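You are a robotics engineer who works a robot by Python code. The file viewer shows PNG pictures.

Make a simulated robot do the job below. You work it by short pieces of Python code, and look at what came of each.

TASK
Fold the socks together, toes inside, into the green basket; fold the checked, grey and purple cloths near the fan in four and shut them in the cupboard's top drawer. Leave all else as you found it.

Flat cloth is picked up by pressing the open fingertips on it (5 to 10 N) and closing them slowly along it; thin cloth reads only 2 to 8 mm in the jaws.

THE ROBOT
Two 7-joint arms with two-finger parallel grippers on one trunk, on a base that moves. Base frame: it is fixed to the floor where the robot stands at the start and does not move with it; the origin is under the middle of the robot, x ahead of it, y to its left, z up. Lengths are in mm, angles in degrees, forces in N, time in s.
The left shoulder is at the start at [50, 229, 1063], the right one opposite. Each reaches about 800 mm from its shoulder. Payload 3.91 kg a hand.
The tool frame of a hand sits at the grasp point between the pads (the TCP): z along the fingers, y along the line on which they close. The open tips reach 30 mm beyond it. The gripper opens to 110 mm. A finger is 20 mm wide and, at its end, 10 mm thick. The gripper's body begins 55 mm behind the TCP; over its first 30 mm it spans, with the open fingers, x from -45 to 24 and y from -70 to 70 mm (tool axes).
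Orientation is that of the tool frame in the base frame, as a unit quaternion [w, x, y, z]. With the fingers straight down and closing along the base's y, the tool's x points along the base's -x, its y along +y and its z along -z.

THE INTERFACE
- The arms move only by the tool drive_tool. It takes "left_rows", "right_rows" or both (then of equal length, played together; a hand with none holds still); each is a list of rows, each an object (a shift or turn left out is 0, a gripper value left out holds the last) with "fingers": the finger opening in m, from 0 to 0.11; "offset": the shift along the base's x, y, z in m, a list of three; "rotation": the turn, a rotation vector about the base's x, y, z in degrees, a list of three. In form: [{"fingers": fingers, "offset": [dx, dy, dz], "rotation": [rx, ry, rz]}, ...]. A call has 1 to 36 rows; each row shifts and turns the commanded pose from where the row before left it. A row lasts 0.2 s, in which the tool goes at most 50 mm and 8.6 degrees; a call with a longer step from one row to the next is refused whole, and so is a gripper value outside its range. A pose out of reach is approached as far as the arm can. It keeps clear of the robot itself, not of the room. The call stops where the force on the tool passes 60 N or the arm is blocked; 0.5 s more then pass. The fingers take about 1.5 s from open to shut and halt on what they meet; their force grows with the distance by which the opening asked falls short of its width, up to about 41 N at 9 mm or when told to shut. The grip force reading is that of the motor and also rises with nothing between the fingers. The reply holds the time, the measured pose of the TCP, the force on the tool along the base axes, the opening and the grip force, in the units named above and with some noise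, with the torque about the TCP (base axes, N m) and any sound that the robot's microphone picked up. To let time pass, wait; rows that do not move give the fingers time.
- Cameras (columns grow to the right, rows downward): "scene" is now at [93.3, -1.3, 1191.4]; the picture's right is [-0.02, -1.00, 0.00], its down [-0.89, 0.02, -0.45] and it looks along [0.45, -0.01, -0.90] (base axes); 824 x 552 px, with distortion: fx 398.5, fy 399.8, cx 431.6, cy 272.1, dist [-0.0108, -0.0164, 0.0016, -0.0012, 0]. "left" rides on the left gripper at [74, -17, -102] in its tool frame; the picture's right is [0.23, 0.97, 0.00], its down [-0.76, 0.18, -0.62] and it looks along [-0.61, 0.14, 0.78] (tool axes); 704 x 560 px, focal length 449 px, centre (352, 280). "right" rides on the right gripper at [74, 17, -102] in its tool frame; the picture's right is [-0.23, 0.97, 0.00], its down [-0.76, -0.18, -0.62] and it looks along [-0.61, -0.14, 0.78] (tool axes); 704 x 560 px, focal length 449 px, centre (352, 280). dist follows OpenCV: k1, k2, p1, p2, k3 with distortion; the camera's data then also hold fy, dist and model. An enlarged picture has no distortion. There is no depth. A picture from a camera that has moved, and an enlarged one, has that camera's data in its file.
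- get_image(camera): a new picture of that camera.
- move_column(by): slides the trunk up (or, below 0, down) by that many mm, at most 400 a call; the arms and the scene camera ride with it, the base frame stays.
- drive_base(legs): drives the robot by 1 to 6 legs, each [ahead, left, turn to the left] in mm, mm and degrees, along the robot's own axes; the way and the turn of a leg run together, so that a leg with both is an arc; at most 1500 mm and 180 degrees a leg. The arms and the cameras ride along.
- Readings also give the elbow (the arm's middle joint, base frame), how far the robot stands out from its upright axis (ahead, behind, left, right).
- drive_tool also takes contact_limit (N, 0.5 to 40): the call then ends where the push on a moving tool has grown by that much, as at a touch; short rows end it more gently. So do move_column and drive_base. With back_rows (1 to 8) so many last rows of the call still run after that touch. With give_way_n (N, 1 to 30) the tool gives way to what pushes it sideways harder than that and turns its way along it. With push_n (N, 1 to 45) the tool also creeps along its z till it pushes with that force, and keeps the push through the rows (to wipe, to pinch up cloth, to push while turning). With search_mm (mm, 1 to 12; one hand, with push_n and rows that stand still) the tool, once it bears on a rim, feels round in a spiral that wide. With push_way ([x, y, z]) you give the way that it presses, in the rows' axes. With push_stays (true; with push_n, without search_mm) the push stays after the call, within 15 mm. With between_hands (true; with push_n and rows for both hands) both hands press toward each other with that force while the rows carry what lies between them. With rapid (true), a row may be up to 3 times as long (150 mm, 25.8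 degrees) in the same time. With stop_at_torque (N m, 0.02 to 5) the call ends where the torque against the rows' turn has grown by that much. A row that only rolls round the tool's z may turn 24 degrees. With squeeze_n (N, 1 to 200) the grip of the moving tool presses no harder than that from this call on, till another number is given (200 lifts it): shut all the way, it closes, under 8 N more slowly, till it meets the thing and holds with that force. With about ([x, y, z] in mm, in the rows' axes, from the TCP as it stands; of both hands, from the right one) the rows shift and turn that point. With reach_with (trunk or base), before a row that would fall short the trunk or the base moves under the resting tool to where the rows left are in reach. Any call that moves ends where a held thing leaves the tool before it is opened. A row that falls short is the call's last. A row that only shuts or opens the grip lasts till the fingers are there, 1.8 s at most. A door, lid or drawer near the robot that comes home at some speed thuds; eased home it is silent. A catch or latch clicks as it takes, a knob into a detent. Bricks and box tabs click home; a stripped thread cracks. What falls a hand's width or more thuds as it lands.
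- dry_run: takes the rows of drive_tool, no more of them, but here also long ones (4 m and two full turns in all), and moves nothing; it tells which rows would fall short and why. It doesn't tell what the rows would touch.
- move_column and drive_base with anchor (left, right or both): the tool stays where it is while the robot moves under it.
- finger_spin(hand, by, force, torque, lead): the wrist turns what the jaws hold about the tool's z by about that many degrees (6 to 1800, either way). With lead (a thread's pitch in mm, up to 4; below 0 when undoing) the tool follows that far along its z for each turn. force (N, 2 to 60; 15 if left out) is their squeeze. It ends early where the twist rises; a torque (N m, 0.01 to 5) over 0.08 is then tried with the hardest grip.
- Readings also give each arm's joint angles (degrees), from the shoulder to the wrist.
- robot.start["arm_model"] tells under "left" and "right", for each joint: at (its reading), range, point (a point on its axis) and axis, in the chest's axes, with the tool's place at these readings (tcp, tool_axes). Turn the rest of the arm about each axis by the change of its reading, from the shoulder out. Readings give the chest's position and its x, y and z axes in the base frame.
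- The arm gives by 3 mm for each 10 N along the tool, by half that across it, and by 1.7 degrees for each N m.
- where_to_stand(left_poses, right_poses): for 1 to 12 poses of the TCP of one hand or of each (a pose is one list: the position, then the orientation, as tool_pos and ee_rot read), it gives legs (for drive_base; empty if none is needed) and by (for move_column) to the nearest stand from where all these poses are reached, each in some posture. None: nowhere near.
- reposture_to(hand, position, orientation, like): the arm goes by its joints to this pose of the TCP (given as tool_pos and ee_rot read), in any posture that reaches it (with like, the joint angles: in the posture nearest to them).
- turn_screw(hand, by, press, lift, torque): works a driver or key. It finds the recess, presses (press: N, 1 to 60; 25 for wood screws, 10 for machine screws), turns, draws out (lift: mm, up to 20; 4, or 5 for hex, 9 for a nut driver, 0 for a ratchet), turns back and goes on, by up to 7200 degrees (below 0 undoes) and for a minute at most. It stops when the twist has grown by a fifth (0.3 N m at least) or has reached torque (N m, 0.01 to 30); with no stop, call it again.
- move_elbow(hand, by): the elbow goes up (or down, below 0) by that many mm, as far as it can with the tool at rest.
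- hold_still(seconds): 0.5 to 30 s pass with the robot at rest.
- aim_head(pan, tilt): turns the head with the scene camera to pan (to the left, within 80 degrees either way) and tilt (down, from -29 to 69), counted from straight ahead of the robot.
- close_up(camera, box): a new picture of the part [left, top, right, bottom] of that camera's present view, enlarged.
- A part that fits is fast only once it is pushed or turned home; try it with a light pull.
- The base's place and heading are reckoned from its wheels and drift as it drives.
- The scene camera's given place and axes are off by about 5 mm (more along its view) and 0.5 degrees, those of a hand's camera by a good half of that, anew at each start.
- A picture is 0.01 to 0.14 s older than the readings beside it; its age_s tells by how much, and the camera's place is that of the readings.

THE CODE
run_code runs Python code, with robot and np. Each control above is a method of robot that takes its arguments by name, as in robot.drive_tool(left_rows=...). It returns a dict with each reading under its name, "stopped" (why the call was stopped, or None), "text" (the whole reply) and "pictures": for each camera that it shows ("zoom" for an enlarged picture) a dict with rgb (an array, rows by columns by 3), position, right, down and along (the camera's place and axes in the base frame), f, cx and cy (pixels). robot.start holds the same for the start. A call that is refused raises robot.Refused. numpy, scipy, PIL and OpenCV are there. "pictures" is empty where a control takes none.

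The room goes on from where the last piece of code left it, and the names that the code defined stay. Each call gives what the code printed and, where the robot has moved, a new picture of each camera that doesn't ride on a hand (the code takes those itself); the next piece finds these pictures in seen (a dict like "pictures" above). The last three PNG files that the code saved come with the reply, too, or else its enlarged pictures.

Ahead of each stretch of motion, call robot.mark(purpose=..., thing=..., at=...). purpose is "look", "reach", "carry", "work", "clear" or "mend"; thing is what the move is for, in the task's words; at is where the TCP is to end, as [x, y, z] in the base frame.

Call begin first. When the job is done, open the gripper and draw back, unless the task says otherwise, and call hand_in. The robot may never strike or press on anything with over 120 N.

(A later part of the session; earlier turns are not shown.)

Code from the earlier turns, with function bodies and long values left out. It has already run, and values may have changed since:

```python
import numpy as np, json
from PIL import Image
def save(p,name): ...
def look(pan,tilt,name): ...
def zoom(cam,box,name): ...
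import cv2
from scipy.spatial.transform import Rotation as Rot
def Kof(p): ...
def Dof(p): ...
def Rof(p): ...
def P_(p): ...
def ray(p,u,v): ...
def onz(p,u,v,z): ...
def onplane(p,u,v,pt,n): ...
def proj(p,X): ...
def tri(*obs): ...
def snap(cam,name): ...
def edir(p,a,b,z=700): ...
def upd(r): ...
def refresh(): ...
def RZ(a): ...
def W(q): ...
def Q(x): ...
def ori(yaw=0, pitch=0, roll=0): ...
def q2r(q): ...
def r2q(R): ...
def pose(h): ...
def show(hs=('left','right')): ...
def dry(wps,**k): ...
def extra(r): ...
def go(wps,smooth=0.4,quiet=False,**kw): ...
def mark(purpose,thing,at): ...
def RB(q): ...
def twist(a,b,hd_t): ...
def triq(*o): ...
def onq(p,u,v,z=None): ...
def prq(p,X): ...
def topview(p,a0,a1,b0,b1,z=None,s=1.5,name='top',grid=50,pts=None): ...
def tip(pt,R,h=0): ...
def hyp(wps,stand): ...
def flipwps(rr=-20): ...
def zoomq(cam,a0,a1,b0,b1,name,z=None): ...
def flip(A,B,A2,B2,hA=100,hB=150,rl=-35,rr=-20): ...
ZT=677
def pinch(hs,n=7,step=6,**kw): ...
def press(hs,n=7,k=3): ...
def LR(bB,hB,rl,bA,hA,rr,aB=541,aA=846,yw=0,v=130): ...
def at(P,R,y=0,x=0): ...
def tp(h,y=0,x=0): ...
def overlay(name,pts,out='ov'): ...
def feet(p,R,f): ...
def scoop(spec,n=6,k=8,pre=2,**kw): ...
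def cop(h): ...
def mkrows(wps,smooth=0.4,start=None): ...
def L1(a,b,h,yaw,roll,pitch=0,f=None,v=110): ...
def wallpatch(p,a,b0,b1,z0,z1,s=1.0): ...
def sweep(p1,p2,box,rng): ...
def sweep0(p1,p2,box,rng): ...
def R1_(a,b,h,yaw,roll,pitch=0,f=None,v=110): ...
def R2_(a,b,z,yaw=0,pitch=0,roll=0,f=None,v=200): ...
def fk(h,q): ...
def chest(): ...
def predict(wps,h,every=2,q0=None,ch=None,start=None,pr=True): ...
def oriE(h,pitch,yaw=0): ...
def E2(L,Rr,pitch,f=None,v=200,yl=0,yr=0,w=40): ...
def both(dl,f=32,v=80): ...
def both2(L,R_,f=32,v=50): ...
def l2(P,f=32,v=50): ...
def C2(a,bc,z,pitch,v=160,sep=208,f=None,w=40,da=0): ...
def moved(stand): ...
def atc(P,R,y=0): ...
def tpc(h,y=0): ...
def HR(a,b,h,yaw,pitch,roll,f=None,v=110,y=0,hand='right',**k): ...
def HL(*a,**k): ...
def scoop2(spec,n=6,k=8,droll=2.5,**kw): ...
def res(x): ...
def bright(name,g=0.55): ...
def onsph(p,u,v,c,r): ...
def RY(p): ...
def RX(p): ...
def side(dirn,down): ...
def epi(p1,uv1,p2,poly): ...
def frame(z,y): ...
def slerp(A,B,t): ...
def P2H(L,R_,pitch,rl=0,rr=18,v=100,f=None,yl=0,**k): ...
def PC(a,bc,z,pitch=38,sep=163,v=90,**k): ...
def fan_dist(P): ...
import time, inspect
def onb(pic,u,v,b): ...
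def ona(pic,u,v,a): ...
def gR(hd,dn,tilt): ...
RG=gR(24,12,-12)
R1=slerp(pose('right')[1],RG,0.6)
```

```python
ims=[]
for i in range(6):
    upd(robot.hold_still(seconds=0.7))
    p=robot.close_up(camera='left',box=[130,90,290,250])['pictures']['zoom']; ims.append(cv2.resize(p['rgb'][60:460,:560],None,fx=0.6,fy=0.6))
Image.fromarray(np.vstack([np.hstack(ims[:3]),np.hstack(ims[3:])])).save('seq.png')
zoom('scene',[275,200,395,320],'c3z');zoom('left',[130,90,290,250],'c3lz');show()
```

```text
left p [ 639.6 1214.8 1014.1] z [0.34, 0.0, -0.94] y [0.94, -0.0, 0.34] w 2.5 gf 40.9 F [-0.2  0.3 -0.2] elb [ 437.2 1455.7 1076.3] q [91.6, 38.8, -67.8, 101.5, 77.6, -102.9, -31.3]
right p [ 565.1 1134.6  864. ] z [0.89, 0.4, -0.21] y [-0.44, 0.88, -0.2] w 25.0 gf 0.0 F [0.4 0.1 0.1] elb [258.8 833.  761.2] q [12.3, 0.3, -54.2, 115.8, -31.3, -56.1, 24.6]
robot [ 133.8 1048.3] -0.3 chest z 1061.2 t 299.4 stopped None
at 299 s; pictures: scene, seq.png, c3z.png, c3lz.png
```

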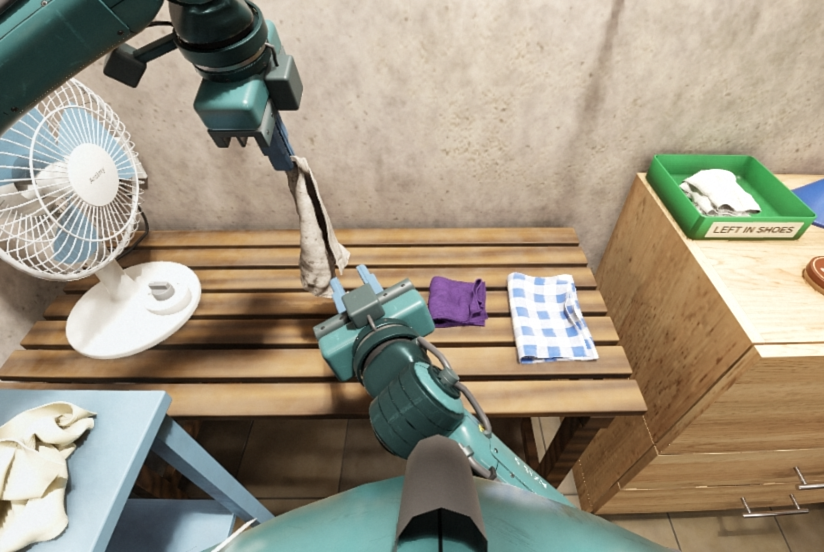

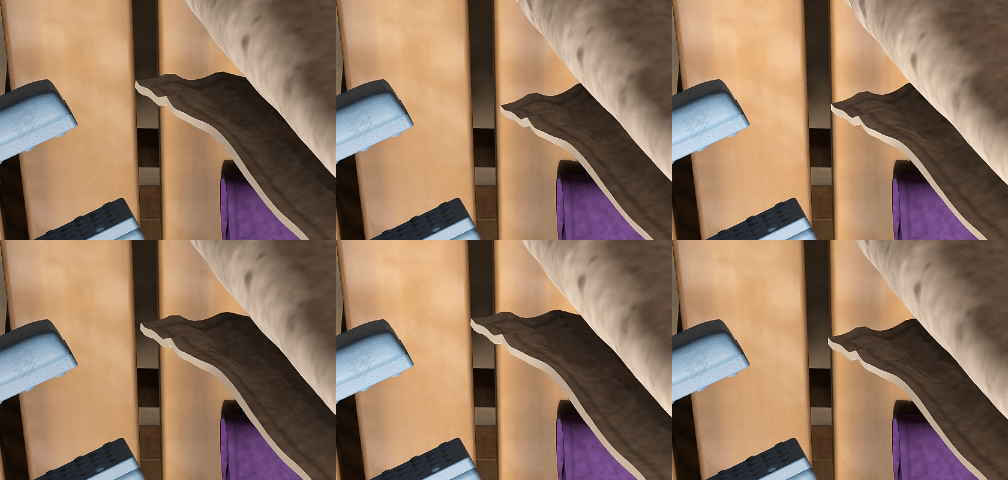

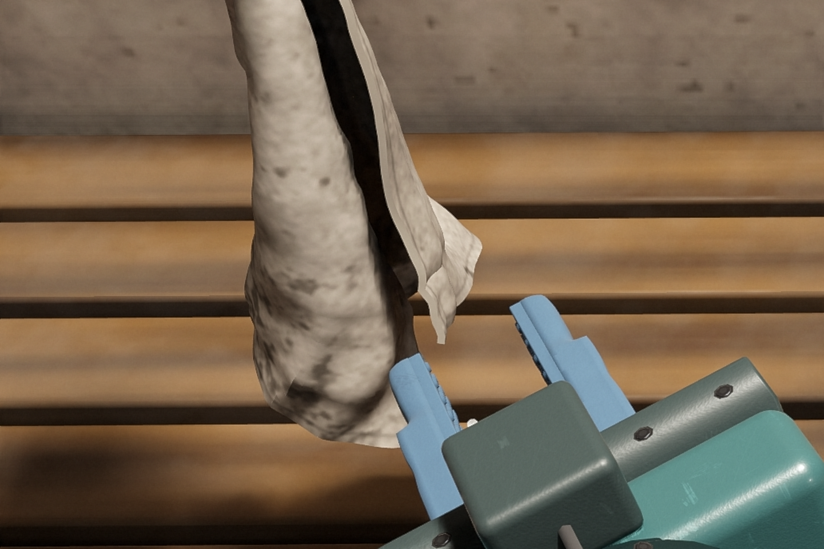

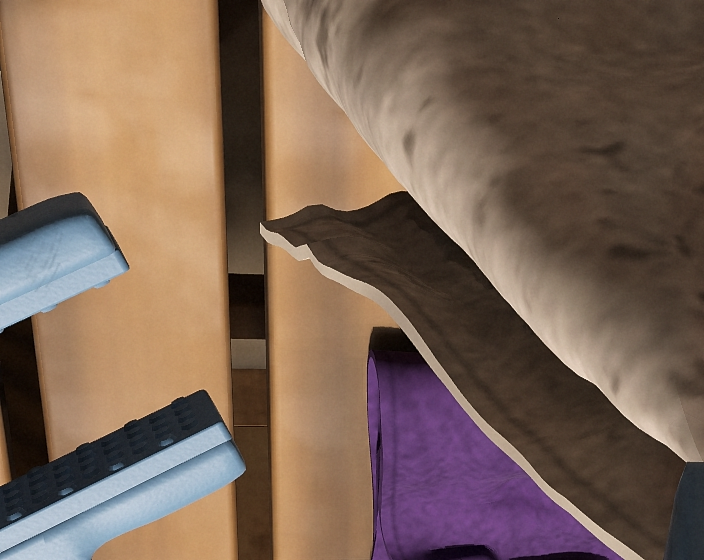

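```python
go([{'right':(at([596,1160,855],RG),RG,None),'v':45},{'right':(at([628,1161,851],RG),RG,None),'v':45}])
print('tips',tp('right'))
zoom('scene',[275,200,395,320],'c4z');zoom('left',[130,90,290,250],'c4lz');zoom('right',[270,80,470,280],'c4rz')
```

```text
> right joints allow a turn about the tool's z of: [0.0, -310.0]
right p [ 601.  1148.7  857.2] z [0.89, 0.4, -0.21] y [-0.44, 0.87, -0.21] w 25.0 gf 0.0 F [0.3 0.2 0.3] elb [287.5 841.1 770.1] q [17.9, -1.3, -53.3, 107.6, -29.7, -53.2, 27.0]
robot [ 133.8 1048.3] -0.3 chest z 1060.7 t 301.3 stopped None
tips [ 627.8 1160.7  850.9]
at 302 s; pictures: scene, c4z.png, c4lz.png, c4rz.png
```

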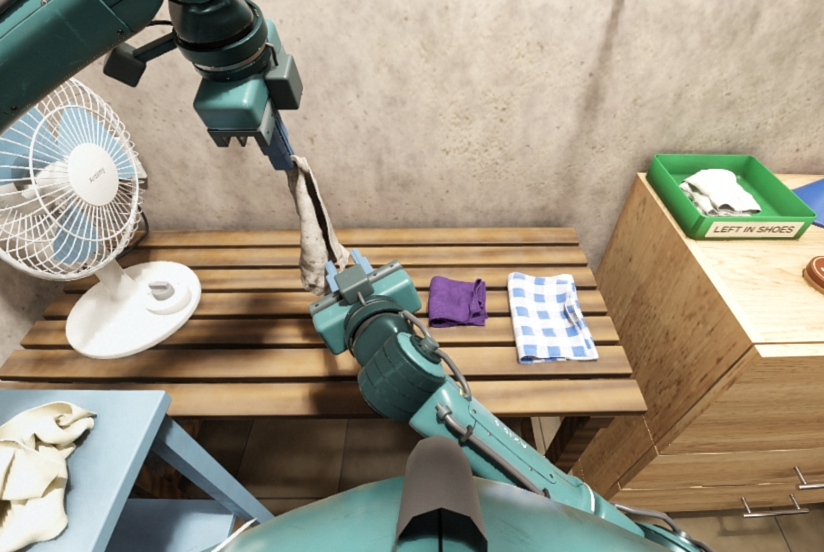

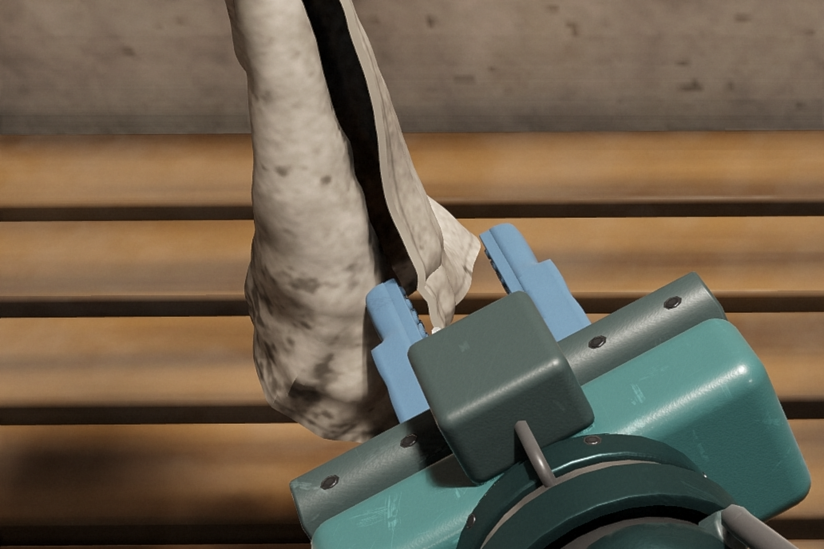

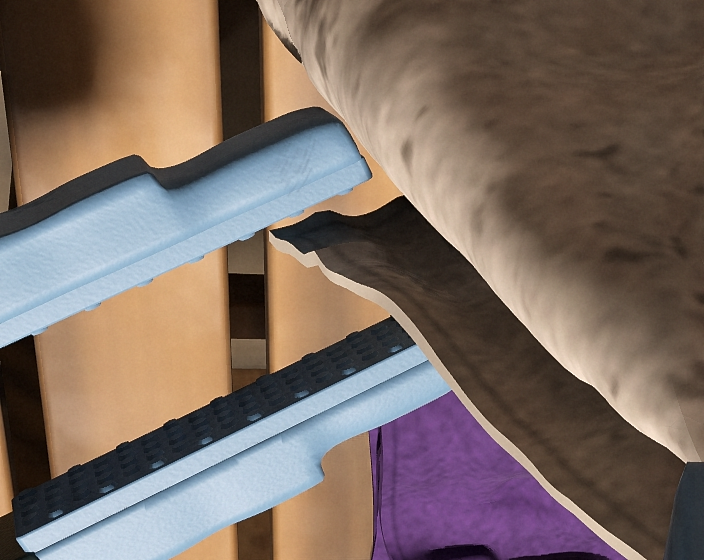

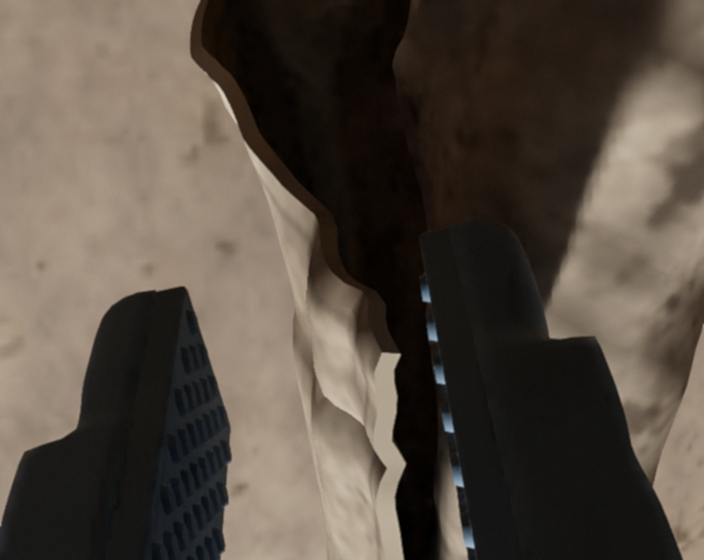

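```python
go([{'right':(at([633,1163,850],RG),RG,0),'v':30,'fv':30},{'T':0.4}])
zoom('scene',[275,200,395,320],'c5z');zoom('left',[130,90,290,250],'c5lz');zoom('right',[270,80,470,280],'c5rz')
print(tp('left'),tp('right'),np.linalg.norm(tp('left')-tp('right')))
```

```text
> right joints allow a turn about the tool's z of: [0.0, -310.0]
right p [ 606.6 1150.7  856.2] z [0.9, 0.39, -0.21] y [-0.43, 0.88, -0.21] w 2.0 gf 41.3 F [0.1 0.2 0.1] elb [289.7 845.6 771. ] q [18.2, -2.0, -52.9, 106.2, -30.1, -52.4, 27.6]
robot [ 133.8 1048.3] -0.3 chest z 1060.7 t 303.5 stopped None
[ 649.9 1214.9  985.9] [ 633.5 1162.4  850. ] 146.588825325504
at 304 s; pictures: scene, c5z.png, c5lz.png, c5rz.png
```

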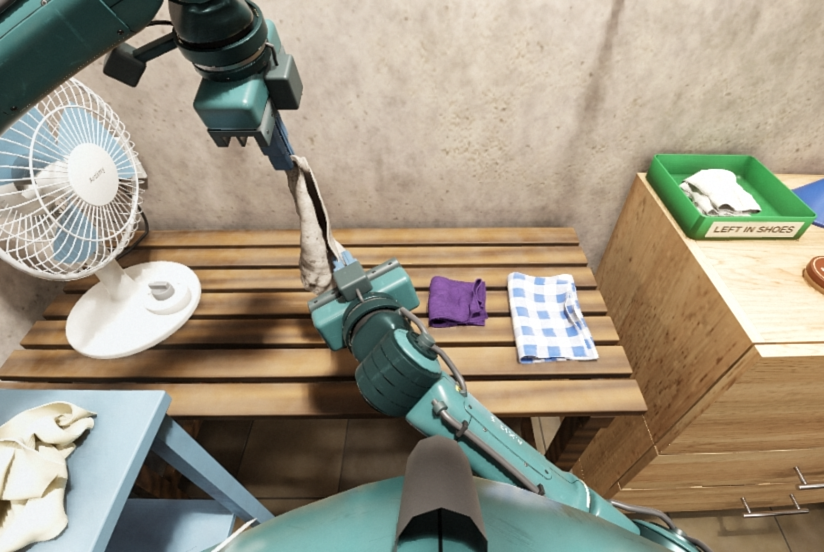

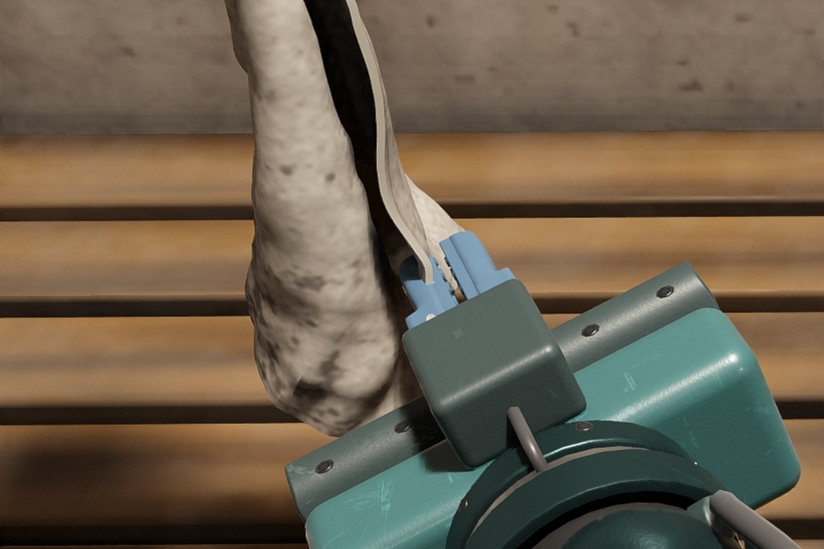

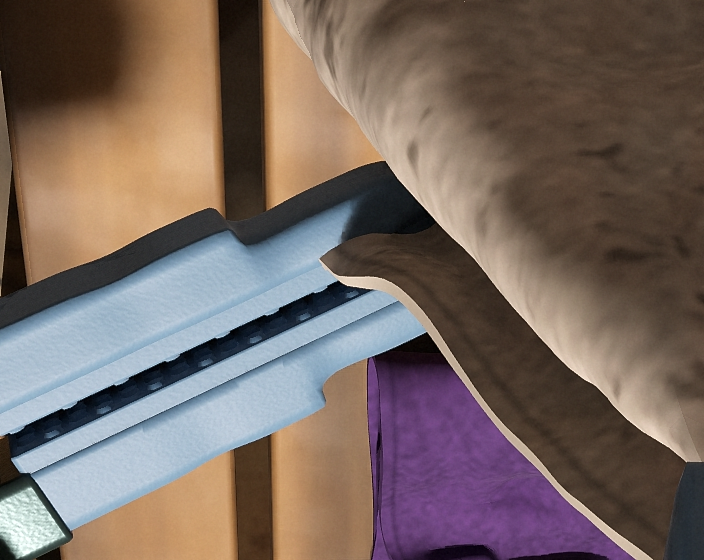

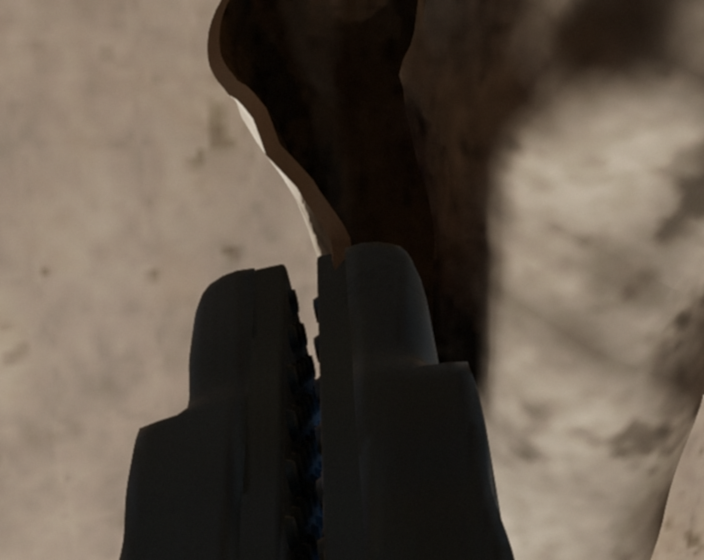

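```python
def swing(n=5,mid1=(570,1212,890),sep=152,pitch=25):
    L0,R0=tp('left'),tp('right'); A0,B0=pose('left')[1],pose('right')[1]
    A1=RY(pitch)*RX(10)*ori(-90);B1=RY(pitch)*RX(18)*ori(90)
    d0=L0-R0; l0=np.linalg.norm(d0); m0=(L0+R0)/2; w=[]
    for i in range(1,n+1):
        t=i/n; d=(1-t)*d0/l0+t*np.array([0,1,0]); d/=np.linalg.norm(d); d*=l0+(sep-l0)*t
        m=m0+(np.array(mid1)-m0)*t; A=slerp(A0,A1,t);B=slerp(B0,B1,t)
        w.append({'left':(at(m+d/2,A),A,None),'right':(at(m-d/2,B),B,None),'v':80,'w':32})
    return w
wps=swing(); dry(wps); o=predict(wps,'left',4); o2=predict(wps,'right',4)
print([round(float(np.min(fan_dist(x[1])))) for x in o[::4]])
print(np.degrees((pose('right')[1].inv()*wps[-1]['right'][1]).magnitude()))
```

```text
dry 14 rows: every row is in reach
l 0 tcp [ 638. 1217. 1013.] elb [ 436. 1457. 1075.] wr [ 572. 1216. 1191.] q [  91.   39.  -68.  102.   78. -103.  -31.] err 0
l 4 tcp [ 613. 1245.  990.] elb [ 414. 1485. 1064.] wr [ 543. 1233. 1166.] q [  89.   46.  -69.  111.   75. -103.  -29.] err 0
l 8 tcp [ 585. 1270.  954.] elb [ 387. 1511. 1050.] wr [ 511. 1248. 1127.] q [  85.   53.  -71.  121.   71. -101.  -25.] err 0
l 12 tcp [ 559. 1282.  919.] elb [ 369. 1525. 1038.] wr [ 481. 1250. 1089.] q [  81.   57.  -74.  129.   65. -100.  -21.] err 0
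l 13 tcp [ 558. 1283.  917.] elb [ 368. 1525. 1037.] wr [ 478. 1250. 1086.] q [  81.   57.  -74.  129.   64. -100.  -20.] err 0
r 0 tcp [ 605. 1149.  857.] elb [293. 841. 772.] wr [ 436. 1073.  899.] q [ 19.  -1. -53. 107. -28. -54.  26.] err 0
r 4 tcp [ 589. 1132.  868.] elb [346. 804. 798.] wr [ 445. 1042.  953.] q [ 30.   5. -55. 115.  -2. -71.   6.] err 0
r 8 tcp [ 573. 1122.  892.] elb [401. 804. 842.] wr [ 463. 1037. 1021.] q [ 43.   6. -53. 116.  20. -90.  -9.] err 0
r 12 tcp [ 559. 1126.  914.] elb [441. 832. 890.] wr [ 480. 1065. 1076.] q [  54.    0.  -53.  109.   36. -106.  -20.] err 0
r 13 tcp [ 558. 1127.  916.] elb [443. 835. 894.] wr [ 482. 1068. 1080.] q [  55.   -0.  -53.  108.   36. -107.  -21.] err 0
[169, 176, 192, 205]
71.0271053134742
at 304 s; pictures: scene
```

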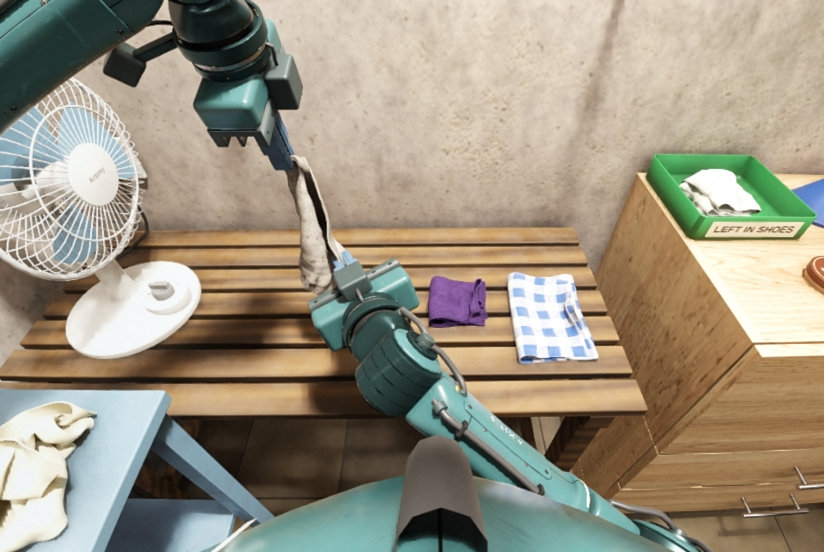

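```python
def swing(n=5,mid1=(570,1212,890),sep=152,pitch=25,rl=-5,rr=15):
    L0,R0=tp('left'),tp('right'); A0,B0=pose('left')[1],pose('right')[1]
    A1=RY(pitch)*RX(rl)*ori(-90);B1=RY(pitch)*RX(rr)*ori(90)
    d0=L0-R0; l0=np.linalg.norm(d0); m0=(L0+R0)/2; w=[]
    for i in range(1,n+1):
        t=i/n; d=(1-t)*d0/l0+t*np.array([0,1,0]); d/=np.linalg.norm(d); d*=l0+(sep-l0)*t
        m=m0+(np.array(mid1)-m0)*t; A=slerp(A0,A1,t);B=slerp(B0,B1,t)
        w.append({'left':(at(m+d/2,A),A,None),'right':(at(m-d/2,B),B,None),'v':80,'w':32})
    return w
bc=1185
k=dict(rl=-5,rr=15,sep=160)
seq=swing(mid1=(560,bc,885))+[PC(560,bc,845,25,**k),PC(640,bc,780,30,**k),PC(740,bc,728,30,**k),PC(680,bc,770,38,**k),PC(620,bc,745,45,**k),PC(597,bc,699,47,**k),PC(560,bc,706,47,**k)]
dry(seq); o=predict(seq,'left',4); o2=predict(seq,'right',4)
print([round(float(np.min(fan_dist(x[1])))) for x in o[::4]])
```

```text
dry 41 rows: every row is in reach
l 0 tcp [ 637. 1216. 1013.] elb [ 436. 1458. 1074.] wr [ 572. 1217. 1191.] q [  91.   39.  -68.  102.   78. -103.  -31.] err 0
l 4 tcp [ 608. 1239.  987.] elb [ 406. 1493. 1057.] wr [ 538. 1245. 1163.] q [ 87.  48. -66. 113.  77. -99. -29.] err 0
l 8 tcp [ 576. 1258.  947.] elb [ 367. 1526. 1039.] wr [ 500. 1270. 1121.] q [ 81.  57. -67. 124.  75. -92. -27.] err 0
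l 12 tcp [ 548. 1265.  902.] elb [ 334. 1546. 1025.] wr [ 468. 1281. 1074.] q [ 74.  64. -69. 132.  68. -85. -25.] err 0
l 16 tcp [ 578. 1268.  846.] elb [ 336. 1541. 1003.] wr [ 492. 1284. 1015.] q [ 67.  62. -74. 126.  57. -76. -27.] err 0
l 20 tcp [ 633. 1268.  802.] elb [ 356. 1523.  982.] wr [ 539. 1284.  966.] q [ 64.  56. -76. 114.  50. -68. -30.] err 0
l 24 tcp [ 696. 1268.  769.] elb [ 386. 1492.  966.] wr [ 601. 1284.  933.] q [ 64.  48. -77.  96.  51. -62. -38.] err 0
l 28 tcp [ 693. 1268.  774.] elb [ 379. 1499.  965.] wr [ 587. 1284.  931.] q [ 63.  50. -77. 100.  46. -60. -34.] err 0
l 32 tcp [ 630. 1268.  780.] elb [ 336. 1529.  964.] wr [ 505. 1284.  922.] q [ 56.  58. -78. 118.  30. -60. -21.] err 0
l 36 tcp [ 582. 1268.  734.] elb [ 305. 1538.  945.] wr [ 445. 1284.  864.] q [ 45.  61. -80. 123.   8. -57.  -8.] err 0
l 40 tcp [ 538. 1268.  726.] elb [ 284. 1547.  945.] wr [ 400. 1284.  855.] q [ 39.  64. -82. 129.  -0. -60.  -3.] err 0
r 0 tcp [ 605. 1149.  857.] elb [293. 841. 772.] wr [ 436. 1073.  899.] q [ 19.  -1. -53. 107. -28. -54.  26.] err 0
r 4 tcp [ 584. 1123.  868.] elb [346. 798. 798.] wr [ 442. 1034.  957.] q [ 30.   7. -54. 117.  -1. -73.   5.] err 0
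r 8 tcp [ 565. 1104.  892.] elb [401. 796. 842.] wr [ 457. 1027. 1027.] q [ 43.   7. -53. 118.  22. -95. -10.] err 0
r 12 tcp [ 548. 1100.  900.] elb [434. 817. 880.] wr [ 470. 1050. 1066.] q [  52.    3.  -54.  113.   35. -110.  -20.] err 0
r 16 tcp [ 578. 1097.  845.] elb [420. 796. 863.] wr [ 495. 1048. 1009.] q [ 48.   7. -57. 108.  30. -99. -24.] err 0
r 20 tcp [ 634. 1097.  801.] elb [418. 793. 861.] wr [ 542. 1048.  960.] q [ 48.   8. -59.  96.  27. -85. -30.] err 0
r 24 tcp [ 696. 1097.  768.] elb [428. 811. 872.] wr [ 605. 1048.  927.] q [ 51.   4. -58.  78.  29. -74. -38.] err 0
r 28 tcp [ 693. 1097.  773.] elb [424. 804. 867.] wr [ 590. 1048.  925.] q [ 50.   6. -59.  82.  25. -73. -36.] err 0
r 32 tcp [ 631. 1097.  779.] elb [398. 779. 841.] wr [ 509. 1048.  917.] q [ 43.  10. -64.  99.  13. -77. -27.] err 0
r 36 tcp [ 583. 1097.  733.] elb [361. 765. 813.] wr [ 450. 1048.  859.] q [ 35.  13. -71. 104.  -2. -73. -20.] err 0
r 40 tcp [ 539. 1097.  726.] elb [340. 759. 800.] wr [ 405. 1048.  851.] q [ 30.  14. -74. 110.  -8. -77. -17.] err 0
[169, 178, 208, 237, 231, 208, 179, 185, 226, 257, 279]
at 304 s; pictures: scene
```

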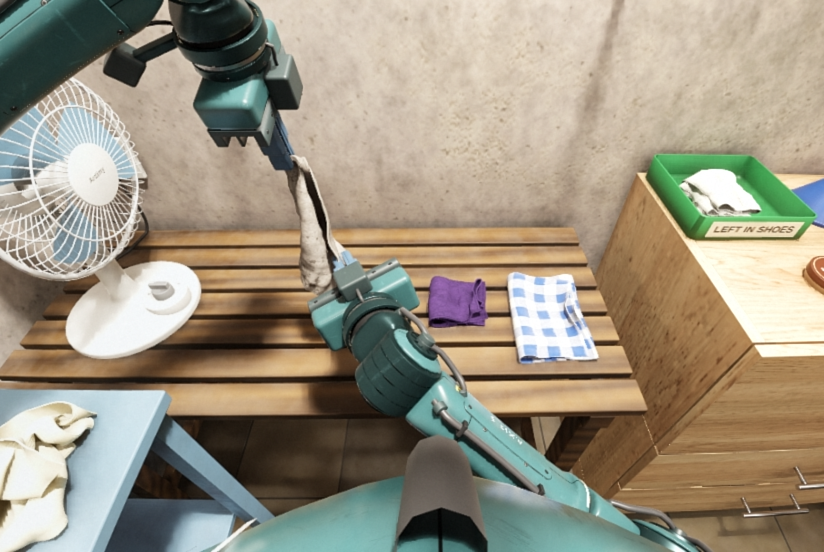

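```python
snap('scene','c6')
for uv in[(95,410),(50,402),(0,420),(0,500),(60,520),(168,392)]: print(uv,onq('c6',*uv,820).round(),onq('c6',*uv,784).round())
bc=1185
mark('work','grey cloth, spread between both hands',[555,bc,915])
r=go(swing(mid1=(570,bc,892),sep=152))
snap('left','c7l');snap('right','c7r');zoom('scene',[220,130,500,390],'c7z');print(tp('left'),tp('right'))
```

```text
(95, 410) [ 436. 1401.  820.] [ 453. 1433.  784.]
(50, 402) [ 444. 1457.  820.] [ 462. 1495.  784.]
(0, 420) [ 421. 1502.  820.] [ 438. 1543.  784.]
(0, 500) [ 344. 1446.  820.] [ 353. 1483.  784.]
(60, 520) [ 332. 1375.  820.] [ 339. 1405.  784.]
(168, 392) [ 457. 1331.  820.] [ 477. 1357.  784.]
  > left joints allow a turn about the tool's z of: [150.0, -200.0]
  > right joints allow a turn about the tool's z of: [200.0, -180.0]
left p [ 557.8 1263.5  919.3] z [0.42, -0.09, -0.9] y [0.91, 0.0, 0.42] w 2.5 gf 40.4 F [-0.   0.2  0.1] elb [ 342.1 1541.3 1026.9] q [75.4, 62.2, -66.9, 129.7, 70.7, -86.7, -26.2]
right p [ 558.1 1101.7  918.1] z [0.41, 0.26, -0.88] y [-0.91, 0.01, -0.42] w 2.0 gf 40.6 F [ 0.5  0.1 -0.2] elb [457.7 804.5 917.8] q [60.7, 5.6, -57.2, 110.4, 43.3, -106.8, -15.1]
robot [ 133.8 1048.3] -0.3 chest z 1060.5 t 306.9 stopped None
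[ 570.5 1260.7  892.2] [ 570.3 1109.4  891.8]
at 308 s; pictures: scene, c7l.png, c7r.png, c7z.png
```

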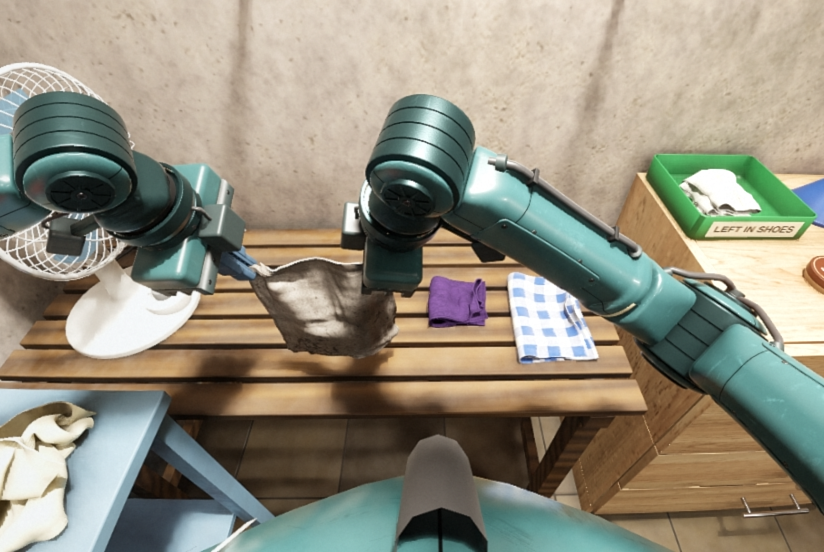

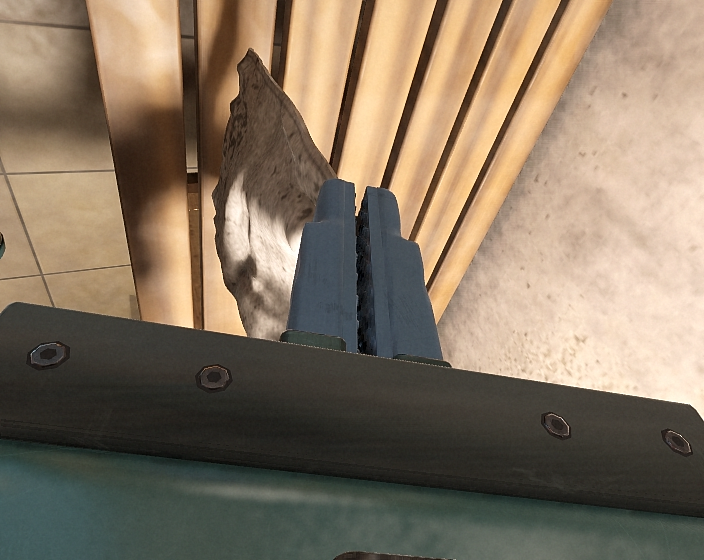

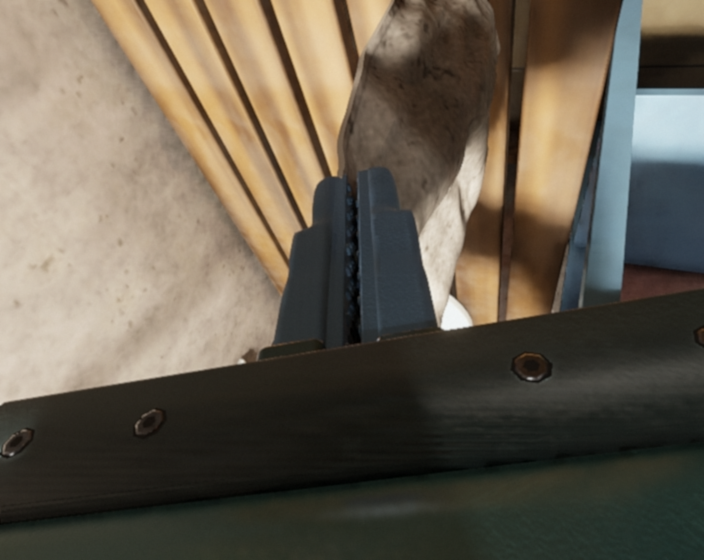

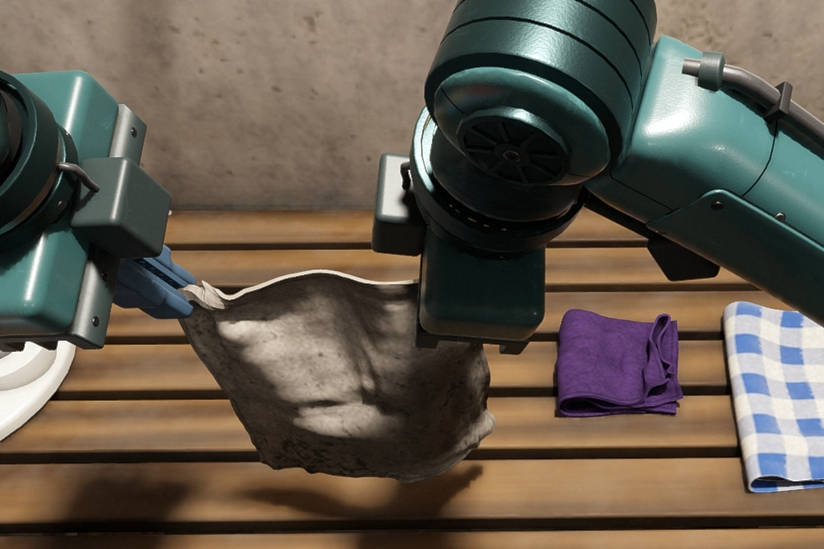

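```python
zoom('scene',[225,225,415,375],'c7z2');zoom('right',[320,0,520,200],'c7rz');zoom('left',[190,20,390,220],'c7lz')
```

```text
at 308 s; pictures: c7z2.png, c7rz.png, c7lz.png
```

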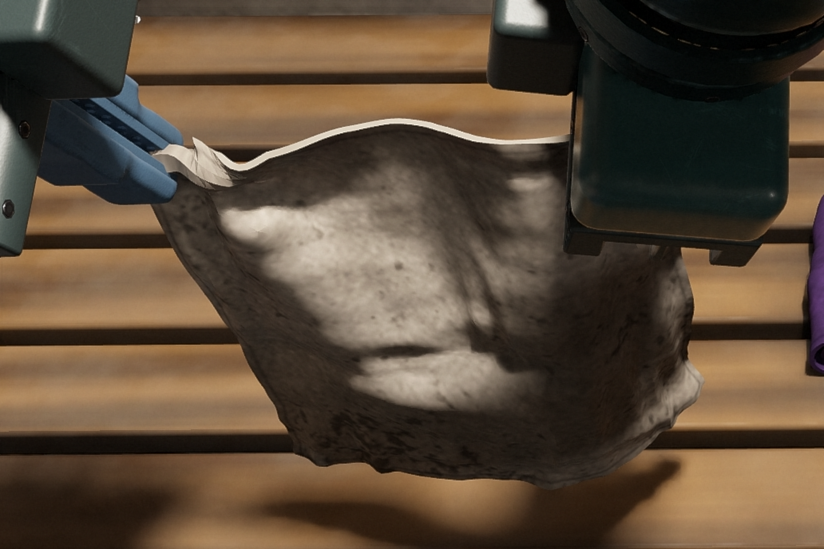

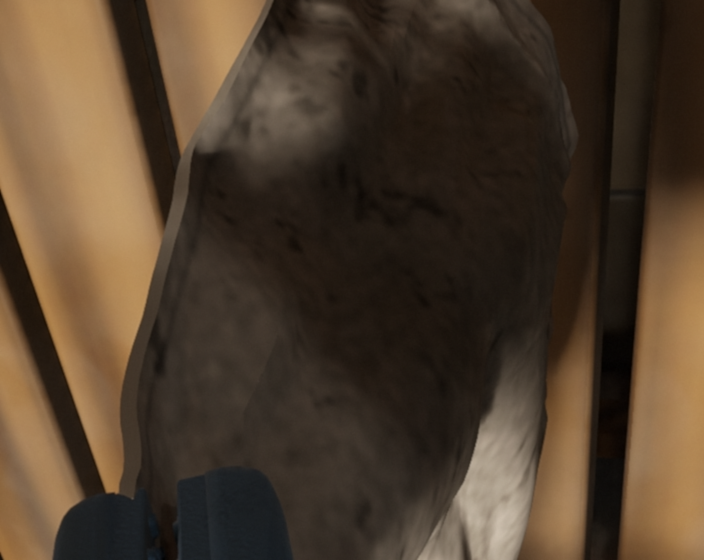

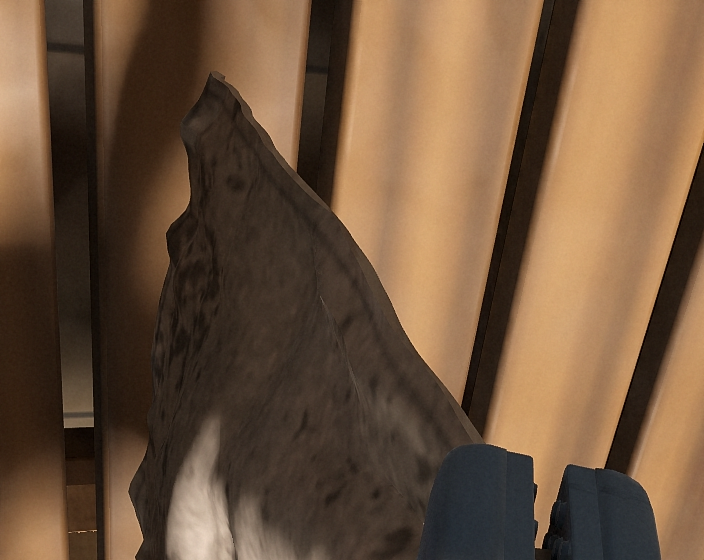

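```python
for uv in[(298,452),(320,465),(385,472)]:
    print(uv,[triq(('c7z2',*uv),('c7lz',*w)) for w in[(215,72),(183,130),(168,238)]])
print('top edge',[ona('c7z2',*uv,a).round() for uv,a in[((160,152),565),((235,168),570),((400,121),585),((500,142),575),((565,140),575)]])
print('BR',[ona('c7z2',702,378,a).round() for a in(560,580,600)],'bottom mid',[ona('c7z2',550,488,a).round() for a in(530,545,560)])
print(epi('c7z2',(702,378),'c7r',[(345,150),(350,90),(370,35),(395,0)]))
```

```text
(298, 452) [(array([ 573.6, 1252.9,  729. ]), [1.0, 1.0]), (array([ 564. , 1246.7,  743.5]), [0.8, 0.8]), (array([ 553.6, 1236.8,  764.6]), [2.8, 2.8])]
(320, 465) [(array([ 577.1, 1248.3,  715.1]), [0.7, 0.7]), (array([ 566.9, 1241.9,  730.8]), [0.5, 0.5]), (array([ 555.8, 1231.8,  753.5]), [3.3, 3.3])]
(385, 472) [(array([ 590.1, 1234.3,  682.7]), [5.4, 5.4]), (array([ 578.3, 1227.7,  701.3]), [5.0, 5.0]), (array([ 565.6, 1217.1,  727.4]), [0.6, 0.6])]
top edge [array([ 565., 1248.,  903.]), array([ 570., 1230.,  891.]), array([ 585., 1180.,  897.]), array([ 575., 1147.,  898.]), array([ 575., 1126.,  898.])]
BR [array([ 560., 1089.,  796.]), array([ 580., 1091.,  769.]), array([ 600., 1094.,  743.])] bottom mid [array([ 530., 1142.,  772.]), array([ 545., 1147.,  749.]), array([ 560., 1152.,  726.])]
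(array([ 589.1, 1095.9,  765.2]), 6.1, array([395.,   0.]))
at 308 s; pictures: none, as the robot has not moved
```

```python
bc=1198
def PG(a,z,pitch,sep=162,da=0,dz=0,v=90,b=None,**k):
    b=bc if b is None else b
    return P2H([a+da,b+sep/2,z+dz],[a-da,b-sep/2,z-dz],pitch,rl=-5,rr=15,v=v,**k)
wps=[PG(566,860,25,158,0,5,60,b=1192),PG(600,835,26,161,2,5,70),PG(665,790,28,162,4,3),PG(735,748,30,162,6,1),PG(790,726,30,162,6,0,70)]
o=predict(wps,'left',5); print([round(float(fan_dist((x[1]+x[2])/2))) for x in o[::3]],[round(float(fan_dist(x[1]))) for x in o[::3]])
mark('work','grey cloth, lay flat for the first fold',[775,bc,752])
go(wps)
snap('left','c8l');snap('right','c8r');zoom('scene',[220,200,460,400],'c8z');print(tp('left'),tp('right'))
```

```text
l 0 tcp [ 557. 1264.  917.] elb [ 341. 1542. 1027.] wr [ 477. 1282. 1088.] q [ 75.  63. -67. 130.  70. -86. -26.] err 0
l 5 tcp [ 574. 1278.  878.] elb [ 331. 1546. 1015.] wr [ 492. 1294. 1048.] q [ 70.  64. -70. 127.  64. -80. -29.] err 0
l 10 tcp [ 641. 1282.  829.] elb [ 357. 1525.  992.] wr [ 554. 1298.  997.] q [ 67.  57. -73. 112.  58. -71. -35.] err 0
l 15 tcp [ 716. 1282.  781.] elb [ 391. 1489.  969.] wr [ 622. 1298.  946.] q [ 65.  47. -75.  92.  55. -62. -43.] err 0
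l 20 tcp [ 778. 1282.  753.] elb [ 424. 1445.  958.] wr [ 683. 1298.  917.] q [ 66.  37. -75.  71.  58. -56. -53.] err 0
l 21 tcp [ 781. 1282.  752.] elb [ 426. 1442.  957.] wr [ 686. 1298.  916.] q [ 66.  36. -75.  70.  58. -56. -54.] err 0
[203, 201, 183, 159, 140, 129, 126, 128] [231, 242, 235, 215, 194, 175, 162, 157]
  > left joints allow a turn about the tool's z of: [120.0, -280.0]
  > right joints allow a turn about the tool's z of: [200.0, -140.0]
left p [ 780.9 1281.2  751.9] z [0.5, -0.09, -0.86] y [0.87, -0.0, 0.5] w 2.5 gf 41.0 F [-0.2  0.1  0. ] elb [ 426.  1440.9  956.9] q [65.5, 35.8, -75.0, 69.7, 57.7, -55.8, -54.0]
right p [ 769.6 1109.3  751.5] z [0.48, 0.26, -0.84] y [-0.87, 0.0, -0.5] w 2.0 gf 41.2 F [ 0.4 -0.  -0.1] elb [456.2 856.1 920.9] q [61.4, -4.0, -63.1, 48.8, 39.6, -58.7, -45.7]
robot [ 133.8 1048.3] -0.3 chest z 1060.6 t 312.7 stopped None
[ 795.9 1278.6  726. ] [ 784.  1117.2  726.4]
at 313 s; pictures: scene, c8l.png, c8r.png, c8z.png
```

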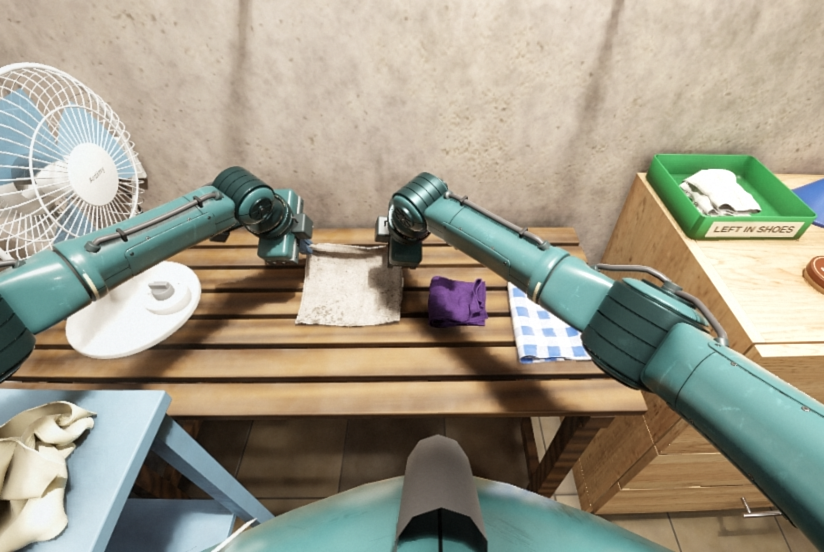

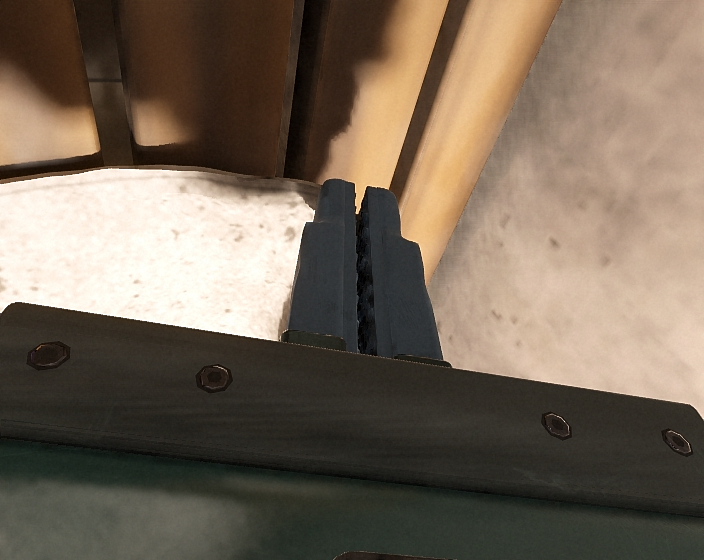

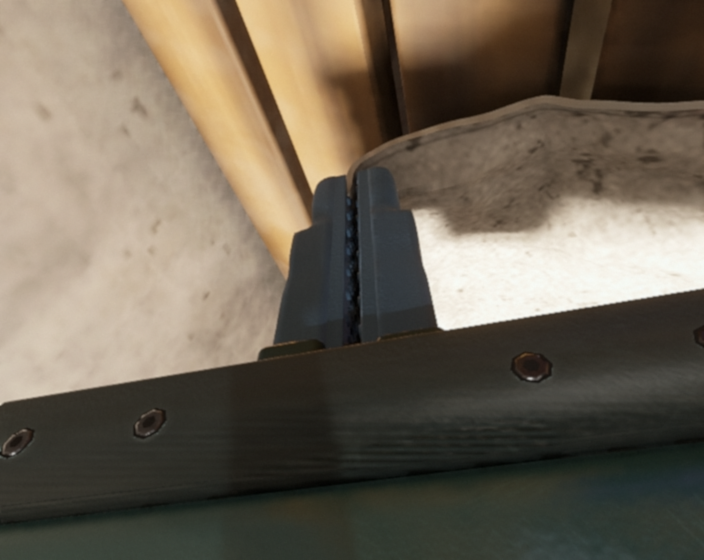

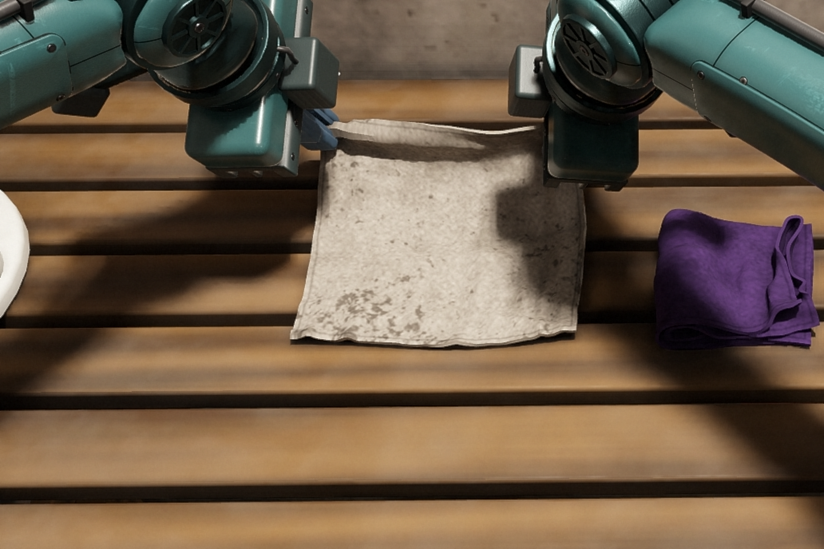

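```python
for uv in[(290,338),(430,346),(576,333),(310,250),(586,230)]: print(uv,onq('c8z',*uv,ZT+3).round(1))
zoom('scene',[285,225,345,275],'c8z2')
zoom('right',[300,130,420,250],'c8rz');zoom('left',[290,150,410,270],'c8lz')
overlay('c8z2',[tp('left',0,9),tp('left',0,-9)],'ov')
for uv in[(487,333),(657,340),(812,345),(660,215)]: print('purple',onq('c8z',*uv,ZT+5).round())
```

```text
(290, 338) [ 658.4 1275.   680. ]
(430, 346) [ 652.1 1188.5  680. ]
(576, 333) [ 661.7 1100.4  680. ]
(310, 250) [ 731.1 1279.2  680. ]
(586, 230) [ 748.6 1098.4  680. ]
purple [ 660. 1155.  682.]
purple [ 655. 1051.  682.]
purple [651. 957. 682.]
purple [ 760. 1049.  682.]
at 313 s; pictures: c8rz.png, c8lz.png, ov.png
```

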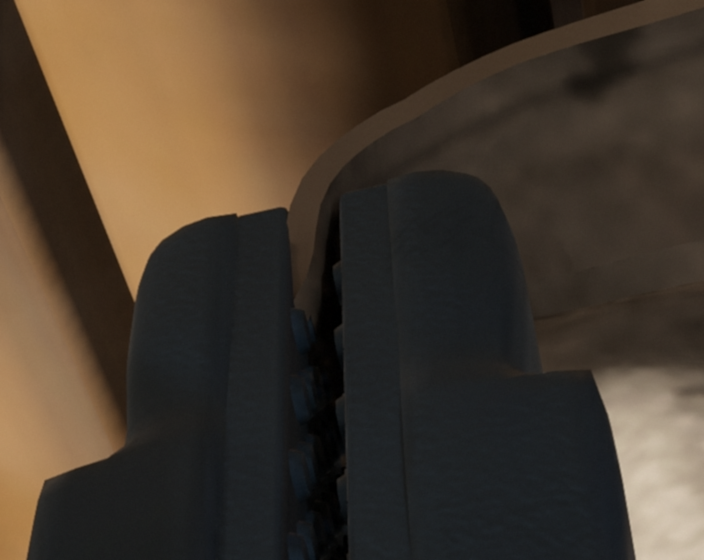

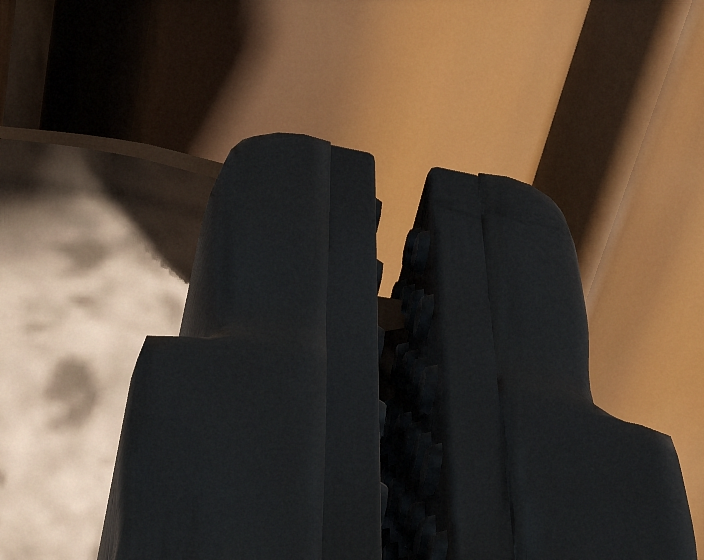

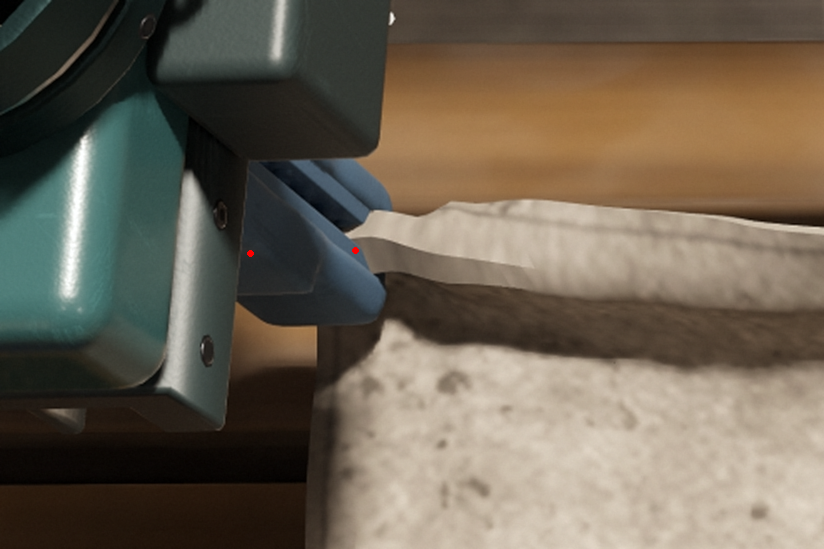

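```python
def PF(al,ar,z,pitch,bl=1276,br=1114,v=80,f=None,**k): return P2H([al,bl,z],[ar,br,z+1],pitch,rl=-5,rr=15,v=v,f=f,**k)
wps=[PF(770,768,748,33),PF(738,742,755,37),PF(700,710,742,42),PF(674,688,718,46),PF(663,678,700,47,v=50)]
mark('work','grey cloth, first fold',[642,1276,720])
go(wps,contact_limit=None) if False else go(wps)
snap('left','c9l');snap('right','c9r');zoom('scene',[250,220,450,380],'c9z');print(tp('left'),tp('right'))
```

```text
> left joints allow a turn about the tool's z of: [210.0, -260.0]
  > right joints allow a turn about the tool's z of: [100.0, -230.0]
left p [ 641.4 1279.1  720.1] z [0.72, -0.09, -0.68] y [0.69, 0.0, 0.73] w 2.5 gf 40.8 F [0.1 0.2 0. ] elb [ 322.5 1521.9  932. ] q [45.3, 55.9, -76.1, 109.6, 14.0, -50.3, -15.8]
right p [ 655.8 1107.2  720.2] z [0.71, 0.26, -0.66] y [-0.68, -0.0, -0.73] w 2.0 gf 40.8 F [0.6 0.2 0.2] elb [403.2 782.1 847. ] q [45.0, 10.2, -74.3, 87.4, 5.2, -62.6, -17.5]
robot [ 133.8 1048.3] -0.3 chest z 1061.6 t 315.9 stopped None
[ 663.1 1276.5  699.6] [ 677.  1114.9  700.5]
at 317 s; pictures: scene, c9l.png, c9r.png, c9z.png
```

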